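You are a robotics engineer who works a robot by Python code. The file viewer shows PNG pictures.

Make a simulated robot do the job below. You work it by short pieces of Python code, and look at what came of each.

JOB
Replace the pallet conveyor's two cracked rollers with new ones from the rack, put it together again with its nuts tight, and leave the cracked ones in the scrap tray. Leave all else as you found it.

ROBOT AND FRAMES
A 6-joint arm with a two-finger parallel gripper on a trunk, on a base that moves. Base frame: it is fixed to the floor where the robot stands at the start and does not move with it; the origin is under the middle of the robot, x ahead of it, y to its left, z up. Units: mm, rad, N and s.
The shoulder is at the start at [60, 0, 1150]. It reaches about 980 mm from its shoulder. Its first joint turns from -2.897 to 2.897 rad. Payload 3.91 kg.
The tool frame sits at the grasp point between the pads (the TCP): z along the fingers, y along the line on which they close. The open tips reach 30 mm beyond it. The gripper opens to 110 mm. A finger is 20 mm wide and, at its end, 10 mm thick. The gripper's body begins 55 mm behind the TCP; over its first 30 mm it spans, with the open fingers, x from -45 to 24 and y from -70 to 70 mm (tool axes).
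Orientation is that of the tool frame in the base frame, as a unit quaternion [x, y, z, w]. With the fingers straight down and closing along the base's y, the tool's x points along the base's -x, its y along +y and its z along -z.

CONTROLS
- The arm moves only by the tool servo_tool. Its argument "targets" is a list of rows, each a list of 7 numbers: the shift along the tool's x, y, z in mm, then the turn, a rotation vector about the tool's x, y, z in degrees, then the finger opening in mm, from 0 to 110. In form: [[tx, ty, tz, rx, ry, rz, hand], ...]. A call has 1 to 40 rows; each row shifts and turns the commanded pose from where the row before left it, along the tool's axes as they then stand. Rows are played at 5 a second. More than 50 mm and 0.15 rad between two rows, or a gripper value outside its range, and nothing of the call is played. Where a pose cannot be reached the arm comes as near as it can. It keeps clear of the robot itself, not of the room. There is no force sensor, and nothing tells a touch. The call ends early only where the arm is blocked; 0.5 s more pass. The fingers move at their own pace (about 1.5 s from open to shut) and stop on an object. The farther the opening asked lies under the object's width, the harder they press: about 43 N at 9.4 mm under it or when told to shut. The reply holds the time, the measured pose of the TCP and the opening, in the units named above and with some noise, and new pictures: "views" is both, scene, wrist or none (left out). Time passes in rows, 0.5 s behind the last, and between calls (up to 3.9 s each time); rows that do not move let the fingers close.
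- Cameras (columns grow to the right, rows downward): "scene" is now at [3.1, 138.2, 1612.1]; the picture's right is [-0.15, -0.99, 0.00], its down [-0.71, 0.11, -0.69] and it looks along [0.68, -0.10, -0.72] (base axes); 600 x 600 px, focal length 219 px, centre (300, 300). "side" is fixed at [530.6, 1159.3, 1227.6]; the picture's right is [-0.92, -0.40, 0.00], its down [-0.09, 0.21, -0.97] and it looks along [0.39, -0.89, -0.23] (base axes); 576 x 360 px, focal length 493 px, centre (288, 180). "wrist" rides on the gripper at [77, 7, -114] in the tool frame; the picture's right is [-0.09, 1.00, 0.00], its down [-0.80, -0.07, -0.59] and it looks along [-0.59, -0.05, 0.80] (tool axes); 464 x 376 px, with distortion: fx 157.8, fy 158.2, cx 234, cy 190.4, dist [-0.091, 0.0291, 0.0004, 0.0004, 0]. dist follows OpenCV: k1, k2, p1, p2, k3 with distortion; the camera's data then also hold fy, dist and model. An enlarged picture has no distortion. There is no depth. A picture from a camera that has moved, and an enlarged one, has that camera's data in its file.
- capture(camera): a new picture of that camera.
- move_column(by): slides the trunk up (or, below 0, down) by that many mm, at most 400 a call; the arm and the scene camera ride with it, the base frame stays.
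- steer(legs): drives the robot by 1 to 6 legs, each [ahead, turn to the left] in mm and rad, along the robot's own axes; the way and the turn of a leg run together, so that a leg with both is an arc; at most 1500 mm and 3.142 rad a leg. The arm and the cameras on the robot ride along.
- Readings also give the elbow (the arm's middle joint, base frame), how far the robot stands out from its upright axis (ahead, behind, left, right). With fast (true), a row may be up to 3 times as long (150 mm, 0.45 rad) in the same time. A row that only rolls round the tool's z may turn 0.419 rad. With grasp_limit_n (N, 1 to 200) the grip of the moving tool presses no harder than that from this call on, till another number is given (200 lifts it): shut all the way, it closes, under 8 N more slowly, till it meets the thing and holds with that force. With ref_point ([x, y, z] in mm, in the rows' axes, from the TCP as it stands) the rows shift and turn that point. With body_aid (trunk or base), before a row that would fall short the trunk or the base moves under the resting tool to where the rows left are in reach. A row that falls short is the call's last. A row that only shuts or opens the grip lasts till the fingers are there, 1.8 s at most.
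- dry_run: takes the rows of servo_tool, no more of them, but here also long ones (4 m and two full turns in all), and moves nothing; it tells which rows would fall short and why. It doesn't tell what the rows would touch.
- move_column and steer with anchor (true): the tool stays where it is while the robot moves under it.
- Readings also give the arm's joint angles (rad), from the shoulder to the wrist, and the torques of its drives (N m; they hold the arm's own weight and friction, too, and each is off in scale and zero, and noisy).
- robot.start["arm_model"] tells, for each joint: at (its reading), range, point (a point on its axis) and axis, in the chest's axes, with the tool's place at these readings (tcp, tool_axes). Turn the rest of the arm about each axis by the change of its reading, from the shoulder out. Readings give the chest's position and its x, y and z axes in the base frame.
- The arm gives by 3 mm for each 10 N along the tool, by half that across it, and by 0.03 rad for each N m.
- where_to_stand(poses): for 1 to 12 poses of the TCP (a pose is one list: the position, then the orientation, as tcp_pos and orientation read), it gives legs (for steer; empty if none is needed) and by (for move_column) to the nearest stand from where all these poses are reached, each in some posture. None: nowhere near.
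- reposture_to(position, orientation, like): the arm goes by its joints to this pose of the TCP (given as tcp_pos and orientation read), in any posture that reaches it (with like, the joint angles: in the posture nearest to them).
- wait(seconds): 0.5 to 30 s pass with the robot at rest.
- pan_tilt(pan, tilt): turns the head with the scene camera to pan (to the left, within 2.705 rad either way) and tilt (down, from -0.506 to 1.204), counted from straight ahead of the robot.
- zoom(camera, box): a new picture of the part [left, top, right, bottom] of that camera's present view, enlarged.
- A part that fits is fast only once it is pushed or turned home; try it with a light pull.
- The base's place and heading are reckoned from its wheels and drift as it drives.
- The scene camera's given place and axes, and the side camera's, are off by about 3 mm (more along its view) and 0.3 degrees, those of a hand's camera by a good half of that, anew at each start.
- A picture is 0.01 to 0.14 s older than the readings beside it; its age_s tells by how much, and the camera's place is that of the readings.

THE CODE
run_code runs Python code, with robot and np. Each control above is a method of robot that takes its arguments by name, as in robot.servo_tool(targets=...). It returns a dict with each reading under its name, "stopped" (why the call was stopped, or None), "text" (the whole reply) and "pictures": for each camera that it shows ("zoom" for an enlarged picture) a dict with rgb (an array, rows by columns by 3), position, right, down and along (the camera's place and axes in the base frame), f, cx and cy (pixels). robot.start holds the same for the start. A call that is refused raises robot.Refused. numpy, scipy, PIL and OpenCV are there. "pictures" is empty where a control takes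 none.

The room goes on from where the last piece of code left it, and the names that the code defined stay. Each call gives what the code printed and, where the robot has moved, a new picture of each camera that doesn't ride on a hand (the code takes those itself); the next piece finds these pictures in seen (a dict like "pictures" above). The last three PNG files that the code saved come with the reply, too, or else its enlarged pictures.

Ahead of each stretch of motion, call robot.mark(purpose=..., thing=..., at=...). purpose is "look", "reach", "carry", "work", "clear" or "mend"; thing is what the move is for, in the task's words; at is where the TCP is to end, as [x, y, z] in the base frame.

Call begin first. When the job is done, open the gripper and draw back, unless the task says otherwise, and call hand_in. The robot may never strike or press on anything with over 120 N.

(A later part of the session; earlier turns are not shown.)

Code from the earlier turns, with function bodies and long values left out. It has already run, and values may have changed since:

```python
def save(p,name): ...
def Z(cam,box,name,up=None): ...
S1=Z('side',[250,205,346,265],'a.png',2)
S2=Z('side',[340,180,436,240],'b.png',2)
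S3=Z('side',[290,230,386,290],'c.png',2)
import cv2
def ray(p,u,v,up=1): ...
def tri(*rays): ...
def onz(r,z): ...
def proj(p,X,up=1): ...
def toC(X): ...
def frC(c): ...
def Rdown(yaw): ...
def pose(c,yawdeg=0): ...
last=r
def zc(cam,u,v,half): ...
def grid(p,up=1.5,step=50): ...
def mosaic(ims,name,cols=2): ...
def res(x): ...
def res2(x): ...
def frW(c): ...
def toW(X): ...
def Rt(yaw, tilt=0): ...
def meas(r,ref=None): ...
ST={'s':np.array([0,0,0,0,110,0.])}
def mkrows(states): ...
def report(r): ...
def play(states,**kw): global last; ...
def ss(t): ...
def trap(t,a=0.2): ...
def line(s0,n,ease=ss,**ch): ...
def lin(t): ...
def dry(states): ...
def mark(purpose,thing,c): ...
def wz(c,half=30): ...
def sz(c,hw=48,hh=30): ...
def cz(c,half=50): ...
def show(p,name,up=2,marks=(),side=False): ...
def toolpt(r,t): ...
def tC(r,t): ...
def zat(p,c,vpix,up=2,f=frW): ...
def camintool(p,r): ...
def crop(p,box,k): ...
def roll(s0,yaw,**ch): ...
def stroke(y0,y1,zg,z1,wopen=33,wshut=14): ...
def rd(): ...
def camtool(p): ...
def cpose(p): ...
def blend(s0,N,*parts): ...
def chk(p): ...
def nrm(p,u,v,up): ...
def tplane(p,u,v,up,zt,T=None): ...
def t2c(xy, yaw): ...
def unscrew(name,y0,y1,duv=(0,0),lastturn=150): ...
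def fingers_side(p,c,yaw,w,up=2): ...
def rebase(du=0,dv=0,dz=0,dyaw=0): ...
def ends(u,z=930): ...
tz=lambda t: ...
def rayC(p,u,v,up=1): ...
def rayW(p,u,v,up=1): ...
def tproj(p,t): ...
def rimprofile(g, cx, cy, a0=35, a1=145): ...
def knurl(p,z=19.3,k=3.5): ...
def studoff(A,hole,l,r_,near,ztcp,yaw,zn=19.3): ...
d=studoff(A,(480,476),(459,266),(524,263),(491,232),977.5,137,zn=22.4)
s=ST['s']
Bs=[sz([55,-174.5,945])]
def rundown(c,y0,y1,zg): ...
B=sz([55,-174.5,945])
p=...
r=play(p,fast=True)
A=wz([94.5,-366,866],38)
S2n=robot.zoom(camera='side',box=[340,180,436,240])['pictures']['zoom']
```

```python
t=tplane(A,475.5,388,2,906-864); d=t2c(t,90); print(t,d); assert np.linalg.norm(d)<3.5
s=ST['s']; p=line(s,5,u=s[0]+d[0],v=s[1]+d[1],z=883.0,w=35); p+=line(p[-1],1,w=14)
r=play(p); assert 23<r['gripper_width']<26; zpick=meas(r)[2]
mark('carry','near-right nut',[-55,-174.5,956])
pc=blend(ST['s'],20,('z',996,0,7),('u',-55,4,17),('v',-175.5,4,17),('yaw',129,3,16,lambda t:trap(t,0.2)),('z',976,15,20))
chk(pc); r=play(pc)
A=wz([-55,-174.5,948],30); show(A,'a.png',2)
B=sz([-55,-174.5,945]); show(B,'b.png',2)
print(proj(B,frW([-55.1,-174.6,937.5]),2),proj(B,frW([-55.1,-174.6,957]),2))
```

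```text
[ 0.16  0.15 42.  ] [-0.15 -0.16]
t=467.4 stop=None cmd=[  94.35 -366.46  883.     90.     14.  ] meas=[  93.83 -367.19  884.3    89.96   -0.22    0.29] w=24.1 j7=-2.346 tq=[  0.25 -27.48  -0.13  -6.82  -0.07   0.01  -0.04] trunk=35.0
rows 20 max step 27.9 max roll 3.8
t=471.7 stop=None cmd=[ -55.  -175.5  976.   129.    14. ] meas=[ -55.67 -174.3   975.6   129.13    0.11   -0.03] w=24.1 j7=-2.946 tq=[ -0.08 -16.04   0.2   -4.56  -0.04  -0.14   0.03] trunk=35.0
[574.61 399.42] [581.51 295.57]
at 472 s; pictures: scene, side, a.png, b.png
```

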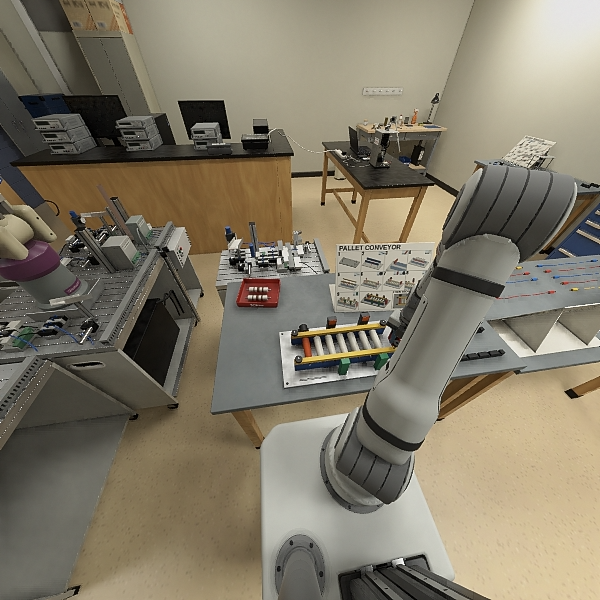

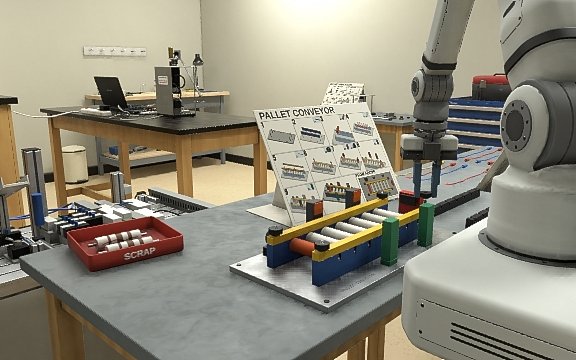

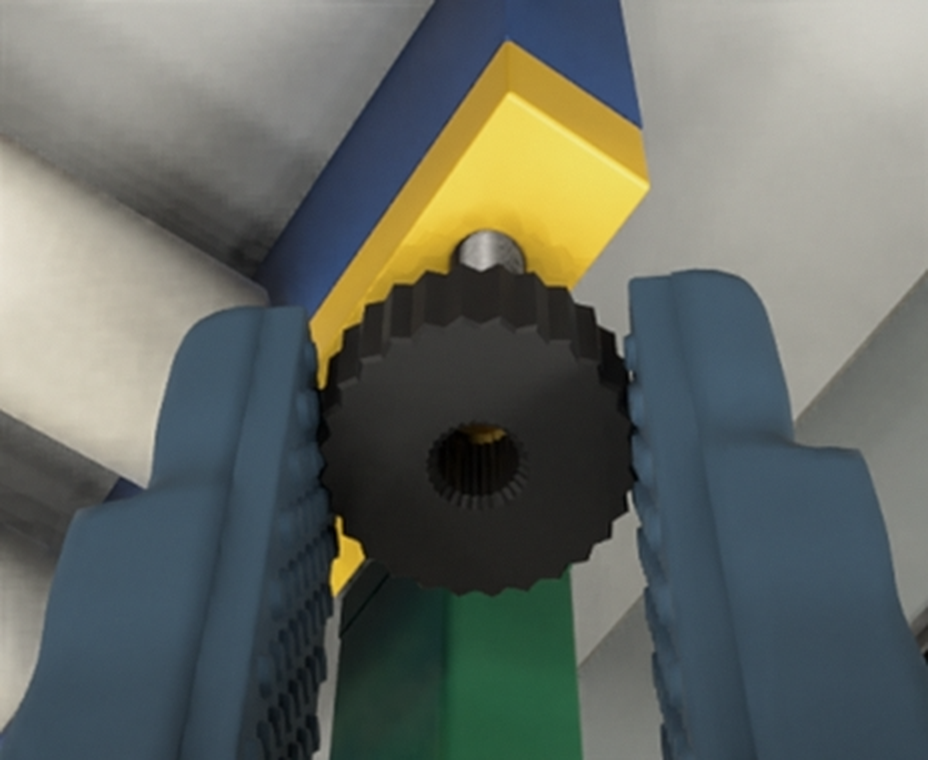

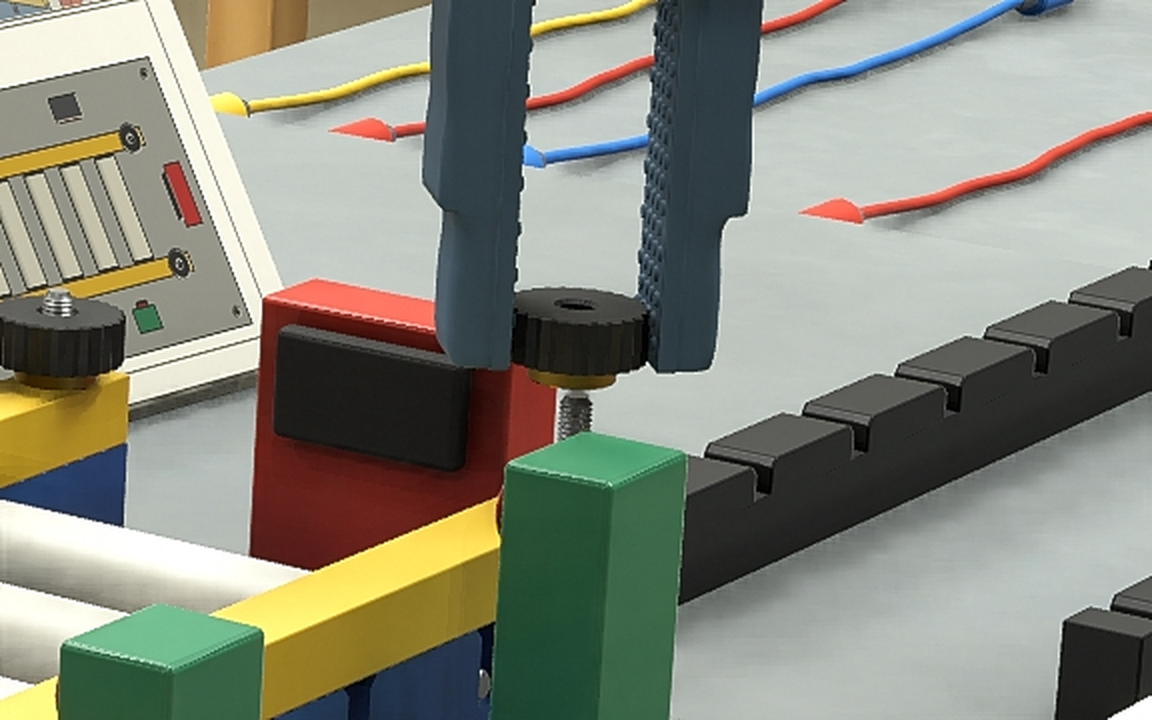

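```python
d=studoff(A,(478.5,465),(459,262),(524,260),(490,232),974.9,129,zn=20); assert np.linalg.norm(d)<2.2
s=ST['s']; p=blend(s,6,('u',s[0]+d[0],0,2),('v',s[1]+d[1],0,2),('z',955.6,0,6))
r=play(p); Bs=[sz([-55,-174.5,945])]
assert meas(r)[2]<961.5
mark('work','near-right nut',[-55,-174.5,952.5])
r=play(roll(ST['s'],-205))
Bs.append(sz([-55,-174.5,945])); A=wz([-55,-174.5,932],30); show(A,'a.png',1.5)
mosaic([crop(b,(235,170,345,270),5) for b in Bs],'c.png',2)
```

```text
nut [-0.12  0.16 20.  ] stud [0.25 1.51] shift [-0.82 -1.13]
t=473.1 stop=None cmd=[ -55.82 -176.63  955.6   129.     14.  ] meas=[ -55.91 -175.67  960.2   129.13    0.11   -0.03] w=24.1 j7=-2.951 tq=[  1.67 -13.07   0.04  -2.66  -0.22   0.03  -0.01] trunk=35.0
t=476.7 stop=None cmd=[ -55.82 -176.63  955.6  -205.     14.  ] meas=[ -55.97 -175.8   958.   -204.6    -0.11    0.  ] w=24.1 j7=2.876 tq=[  0.92 -15.59   0.05  -4.12  -0.04  -0.12  -0.08] trunk=35.0
c.png tile 550 500
at 477 s; pictures: scene, side, a.png, c.png
```

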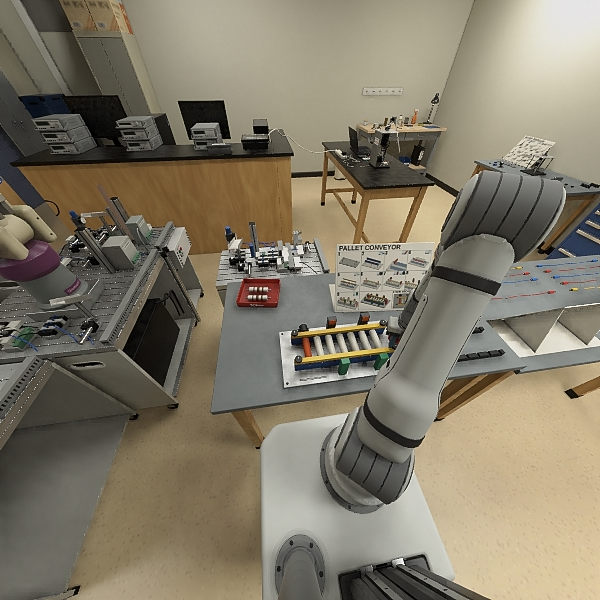

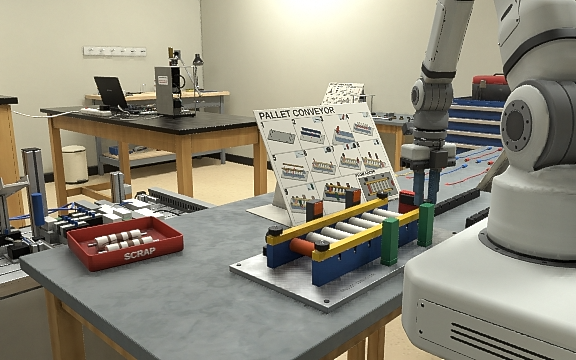

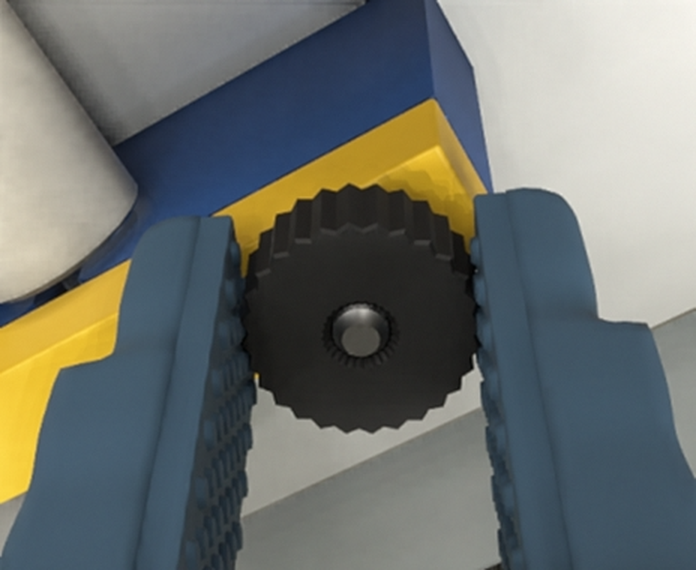

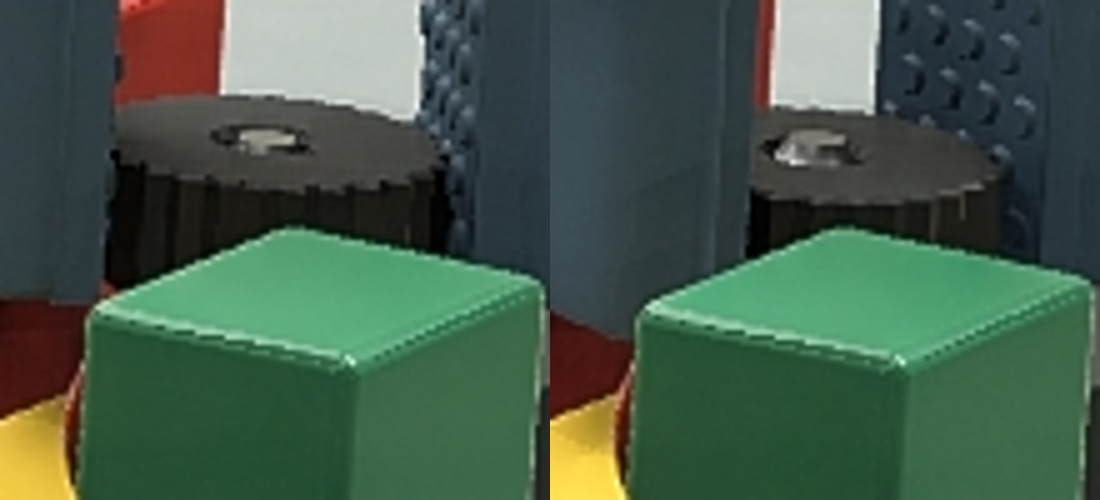

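```python
rundown((-55.7,-176.3),129,-205,955.8)
B=sz([-55,-174.5,945]); show(B,'b.png',2)
```

```text
t=484.9 stop=None cmd=[ -55.7 -176.3  954.7 -205.    14. ] meas=[ -54.82 -175.16  955.1  -205.07    0.1    -0.23] w=24.7 j7=2.89 tq=[  2.21 -15.21  -0.05  -4.39  -0.32  -0.05  -0.09] trunk=35.0
t=492.9 stop=None cmd=[ -55.7  -176.3   953.77 -205.     14.  ] meas=[ -56.46 -175.34  954.9  -205.22    0.01    0.23] w=24.4 j7=2.878 tq=[  0.22 -15.42   0.2   -3.92  -0.08  -0.16  -0.04] trunk=35.0
t=501.1 stop=None cmd=[ -55.7  -176.3   952.84 -205.     14.  ] meas=[ -55.13 -175.49  952.5  -205.22    0.12    0.22] w=24.5 j7=2.878 tq=[  1.68 -16.43   0.17  -4.27  -0.24   0.04  -0.03] trunk=35.0
t=508.8 stop=None cmd=[ -55.7  -176.3   952.71  -56.      0.  ] meas=[ -55.43 -176.99  950.6   -55.3     0.14    0.07] w=24.2 j7=0.258 tq=[  0.13 -16.73   0.08  -4.6    0.48  -0.13   0.47] trunk=35.0
t=509.6 stop=None cmd=[ -55.7  -176.3   952.71  -62.4     0.  ] meas=[ -55.36 -177.17  950.5   -61.81    0.21   -0.08] w=24.3 j7=0.382 tq=[  0.87 -16.68   0.24  -4.56   0.27   0.03   0.32] trunk=35.0
hand turned 6.51520988817321
a.png tile 700 700
at 510 s; pictures: scene, side, a.png, b.png
```

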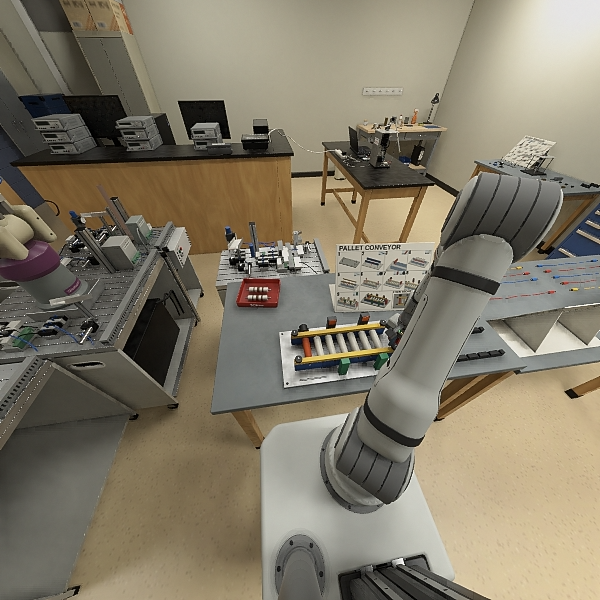

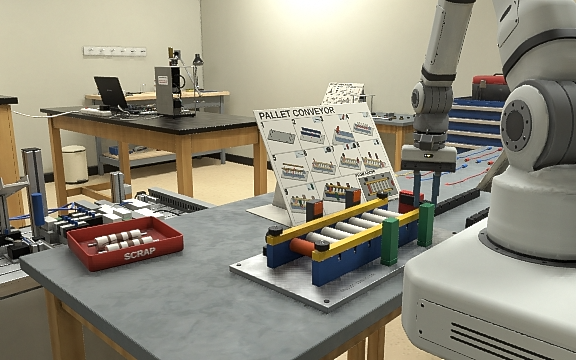

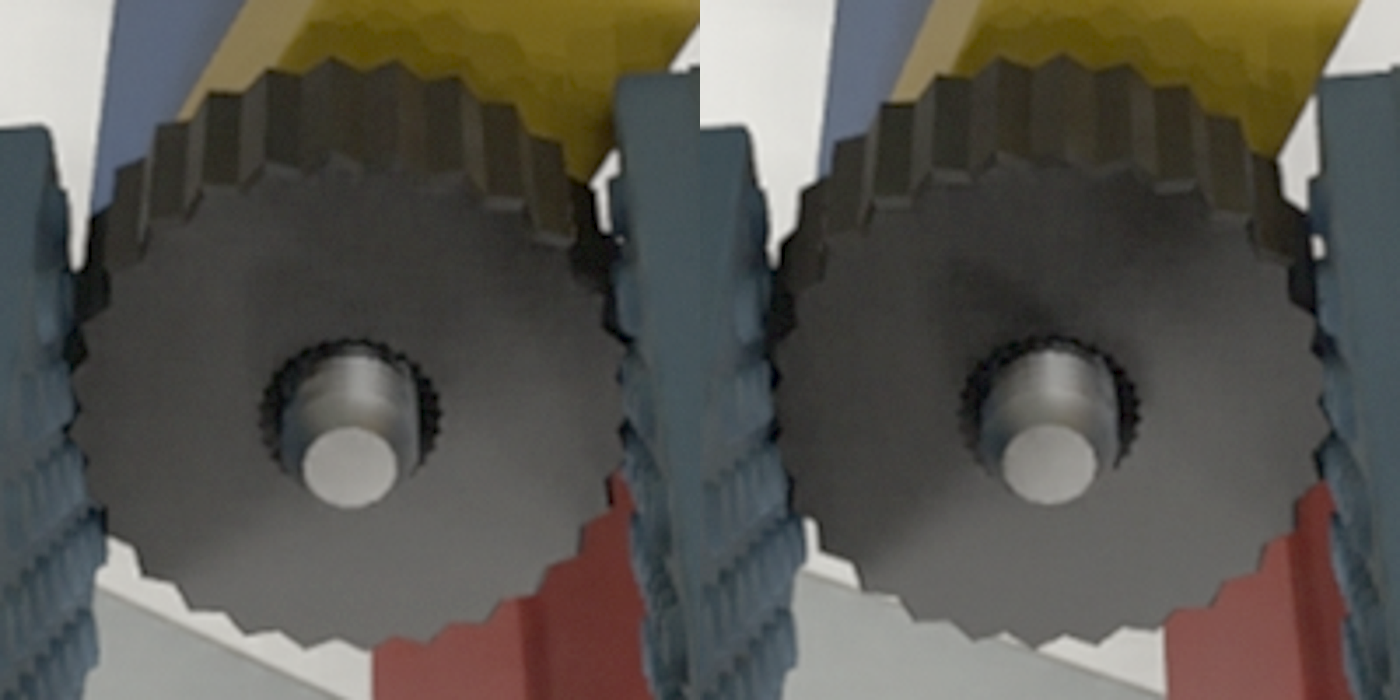

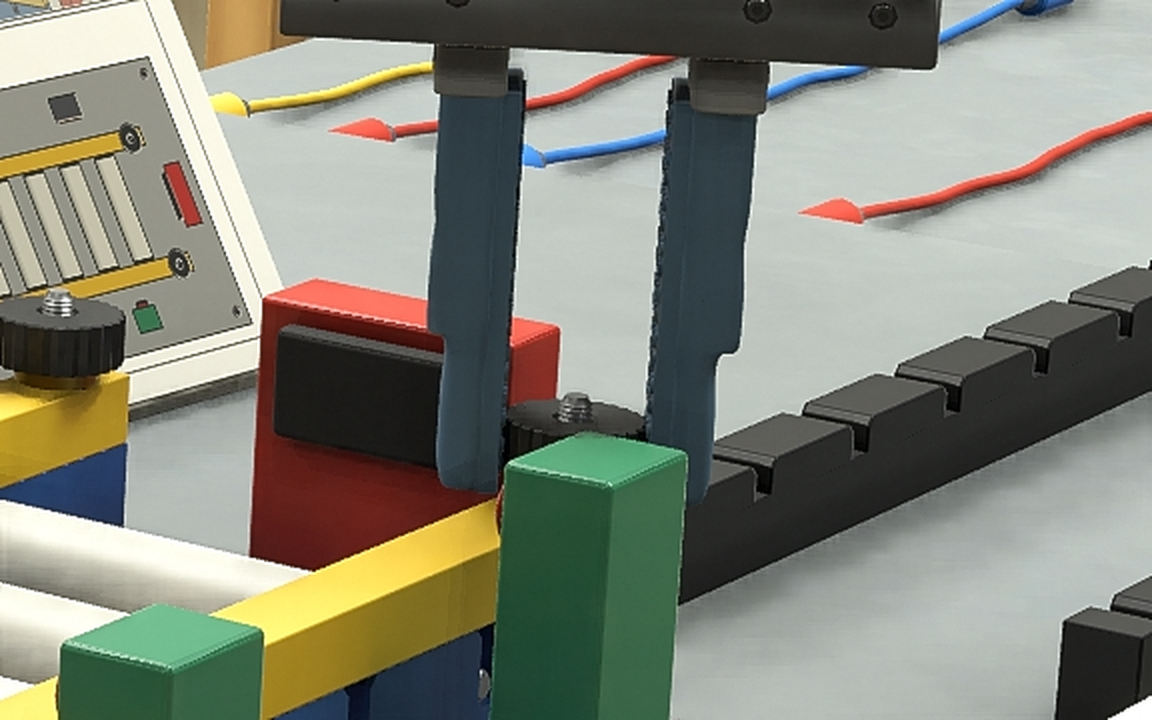

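```python
mark('clear','near-right nut',[-90,-270,1090])
p=line(ST['s'],1,w=36)
p+=blend(p[-1],12,('z',1090,0,12),('u',-90,4,12),('v',-270,4,12),('w',90,4,11))
chk(p); r=play(p)
Z('side',[230,180,450,320],'a.png',2)
C=cz([0,0,900],70); show(C,'b.png',1.8)
S1f=robot.zoom(camera='side',box=[250,205,346,265])['pictures']['zoom']
S2f=robot.zoom(camera='side',box=[340,180,436,240])['pictures']['zoom']
S3f=robot.zoom(camera='side',box=[290,230,386,290])['pictures']['zoom']
t=[(S3,S3f,(135,50,255,150)),(S1,S1f,(95,112,215,212)),(S2,S2f,(195,50,315,150)),(S2,S2f,(450,95,570,195))]
mosaic([crop(a,b,3) for a,_,b in t]+[crop(a,b,3) for _,a,b in t],'c.png',4)
```

```text
rows 13 max step 24.4 max roll 0.0
t=513.0 stop=None cmd=[ -90.  -270.  1090.   -62.4   90. ] meas=[ -91.74 -270.41 1089.4   -62.46    0.12    0.32] w=90.3 j7=0.176 tq=[  0.35 -14.96   0.07  -7.6   -0.04  -0.15   0.05] trunk=35.0
c.png tile 360 300
at 513 s; pictures: scene, side, a.png, b.png, c.png
```

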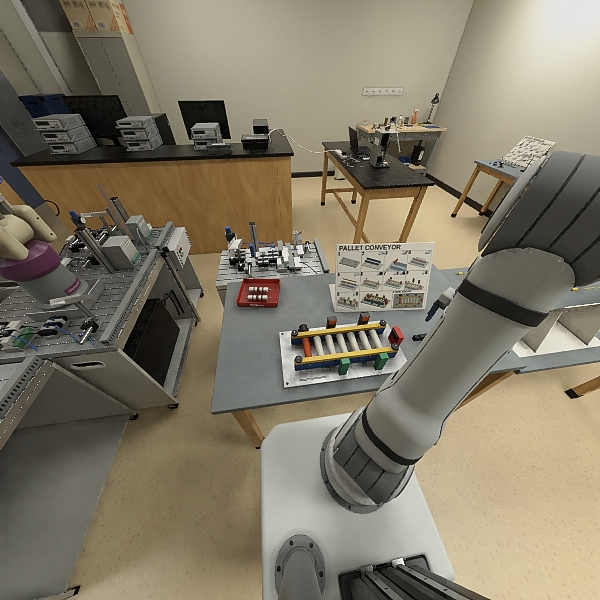

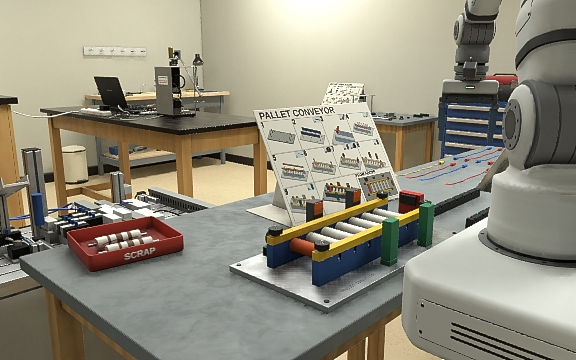

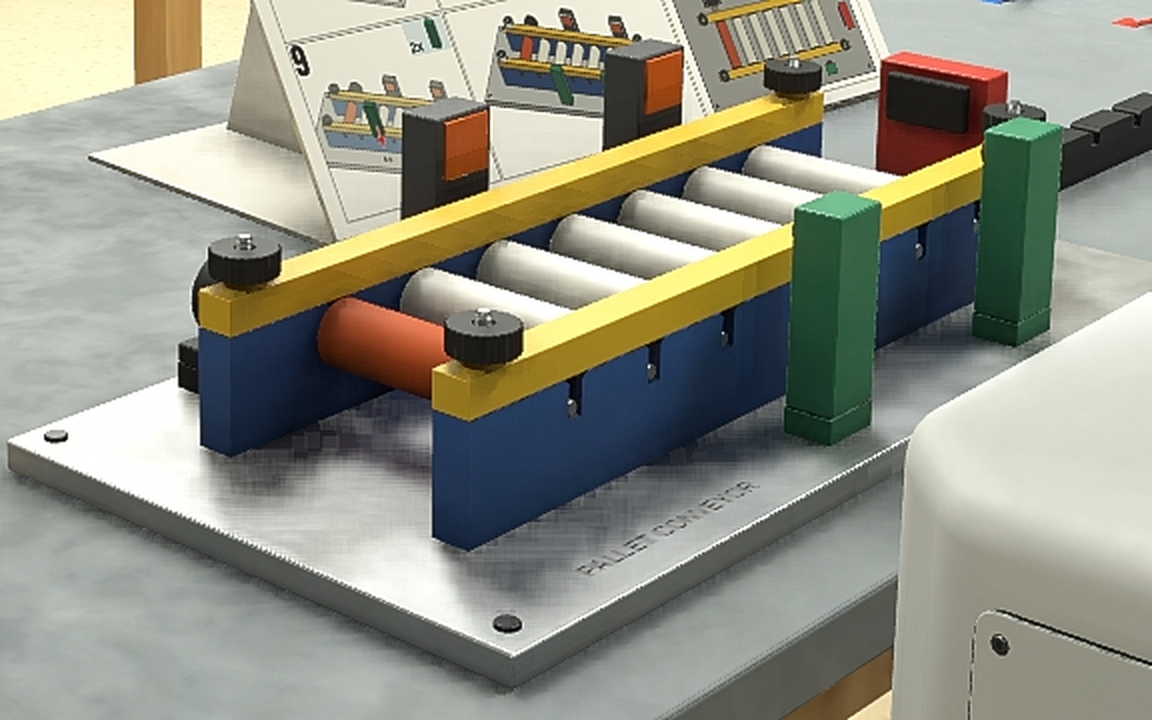

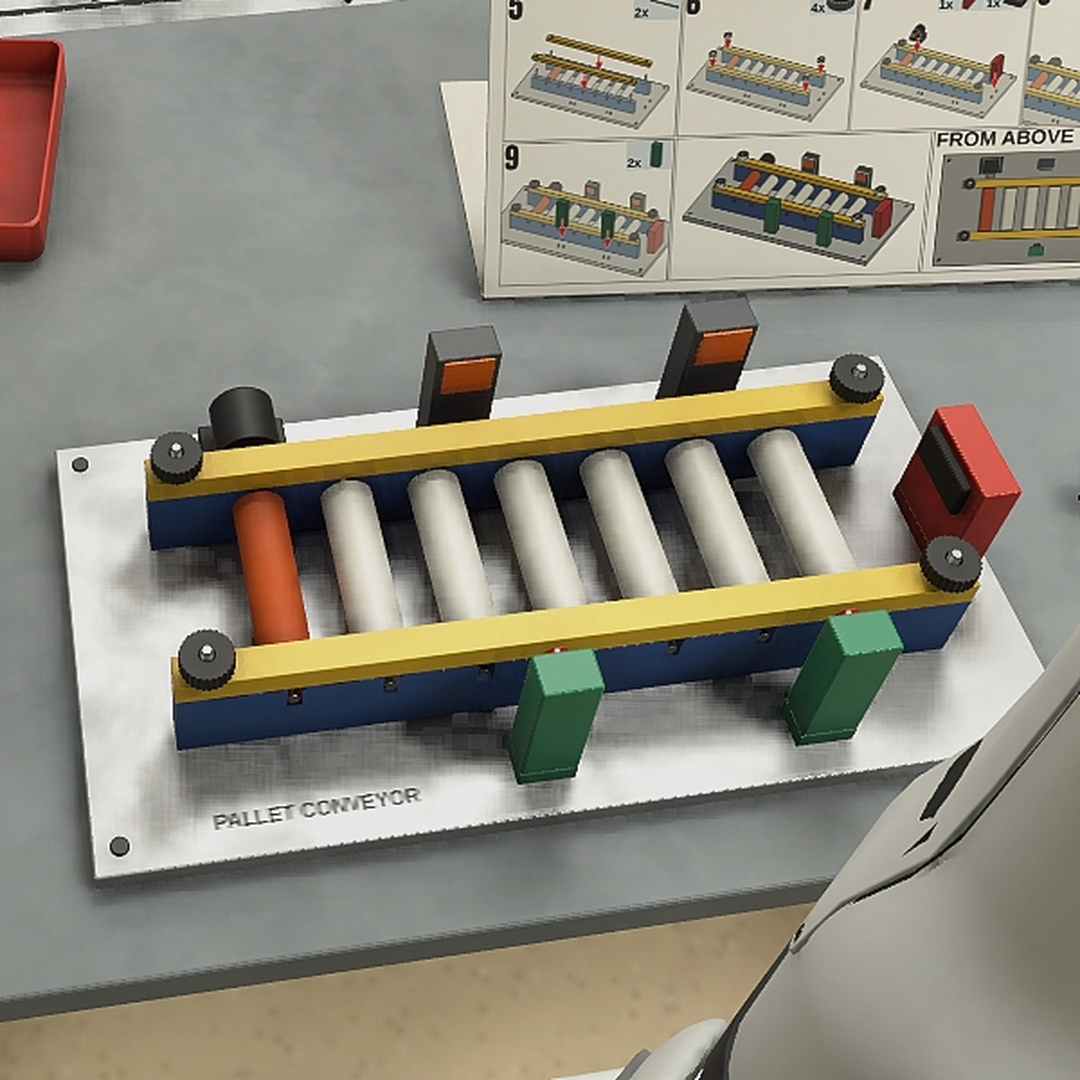

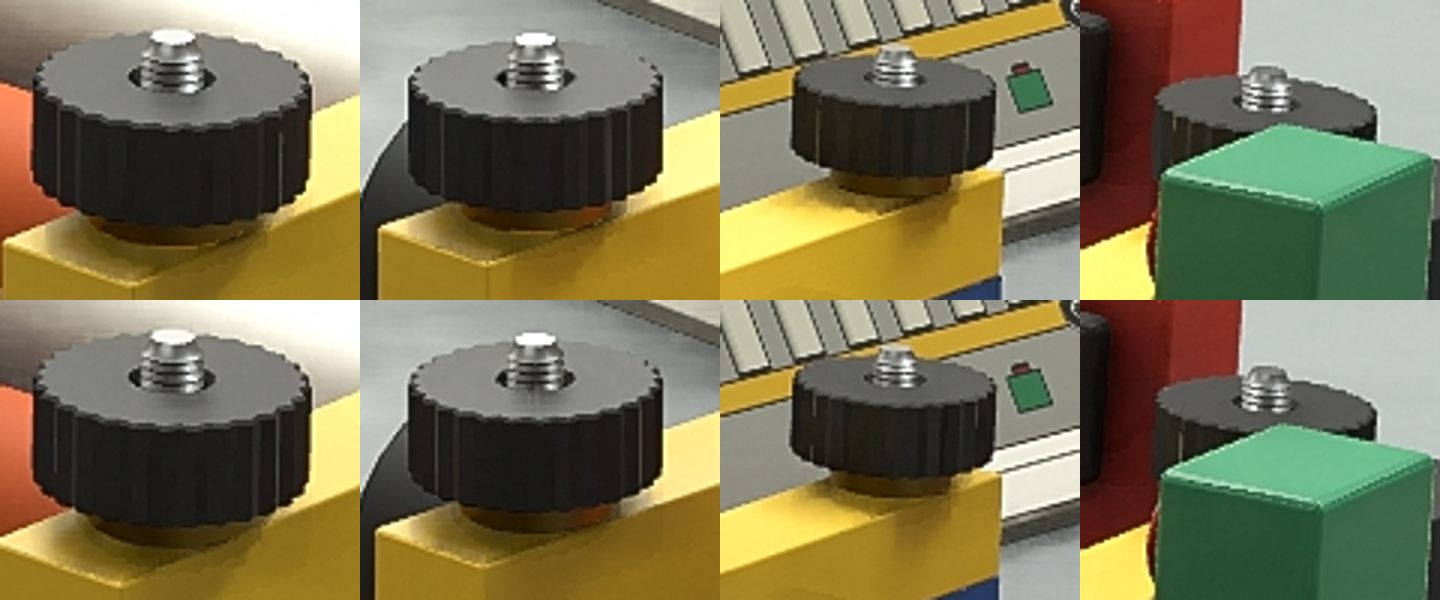

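```python
def vshift(a,b,box):
    ga,gb=[cv2.cvtColor(x['rgb'],cv2.COLOR_RGB2GRAY).astype(float) for x in (a,b)]
    x0,y0,x1,y1=box; pa=ga[y0:y1,x0:x1].mean(1); pb=gb[y0:y1,x0:x1].mean(1)
    da,db=np.gradient(pa),np.gradient(pb); ys=np.arange(len(da)); S=np.arange(-2,2,0.02)
    c=[np.corrcoef(da[3:-3],np.interp(ys+s,ys,db)[3:-3])[0,1] for s in S]; return round(float(S[np.argmax(c)]),2)
print('px lower than at start (about 3 px/mm):',vshift(S3,S3f,(175,85,212,102)),vshift(S1,S1f,(137,144,170,162)),vshift(S2,S2f,(238,78,268,94)),vshift(S2,S2f,(522,115,545,132)))
Z('side',[55,195,199,285],'a.png',1.5)
```

```text
px lower than at start (about 3 px/mm): 0.14 0.02 0.02 0.16
at 513 s; pictures: a.png
```

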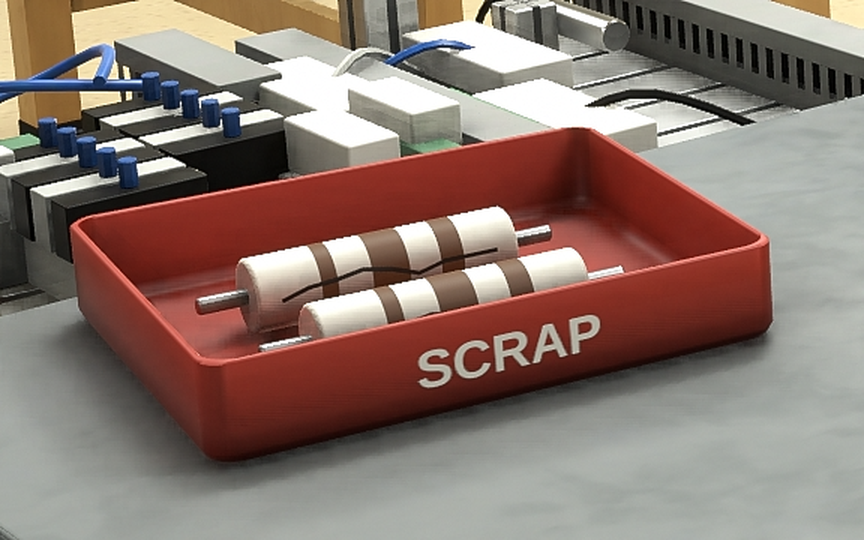

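Request:
hand_in()

```text
Handed in.
```

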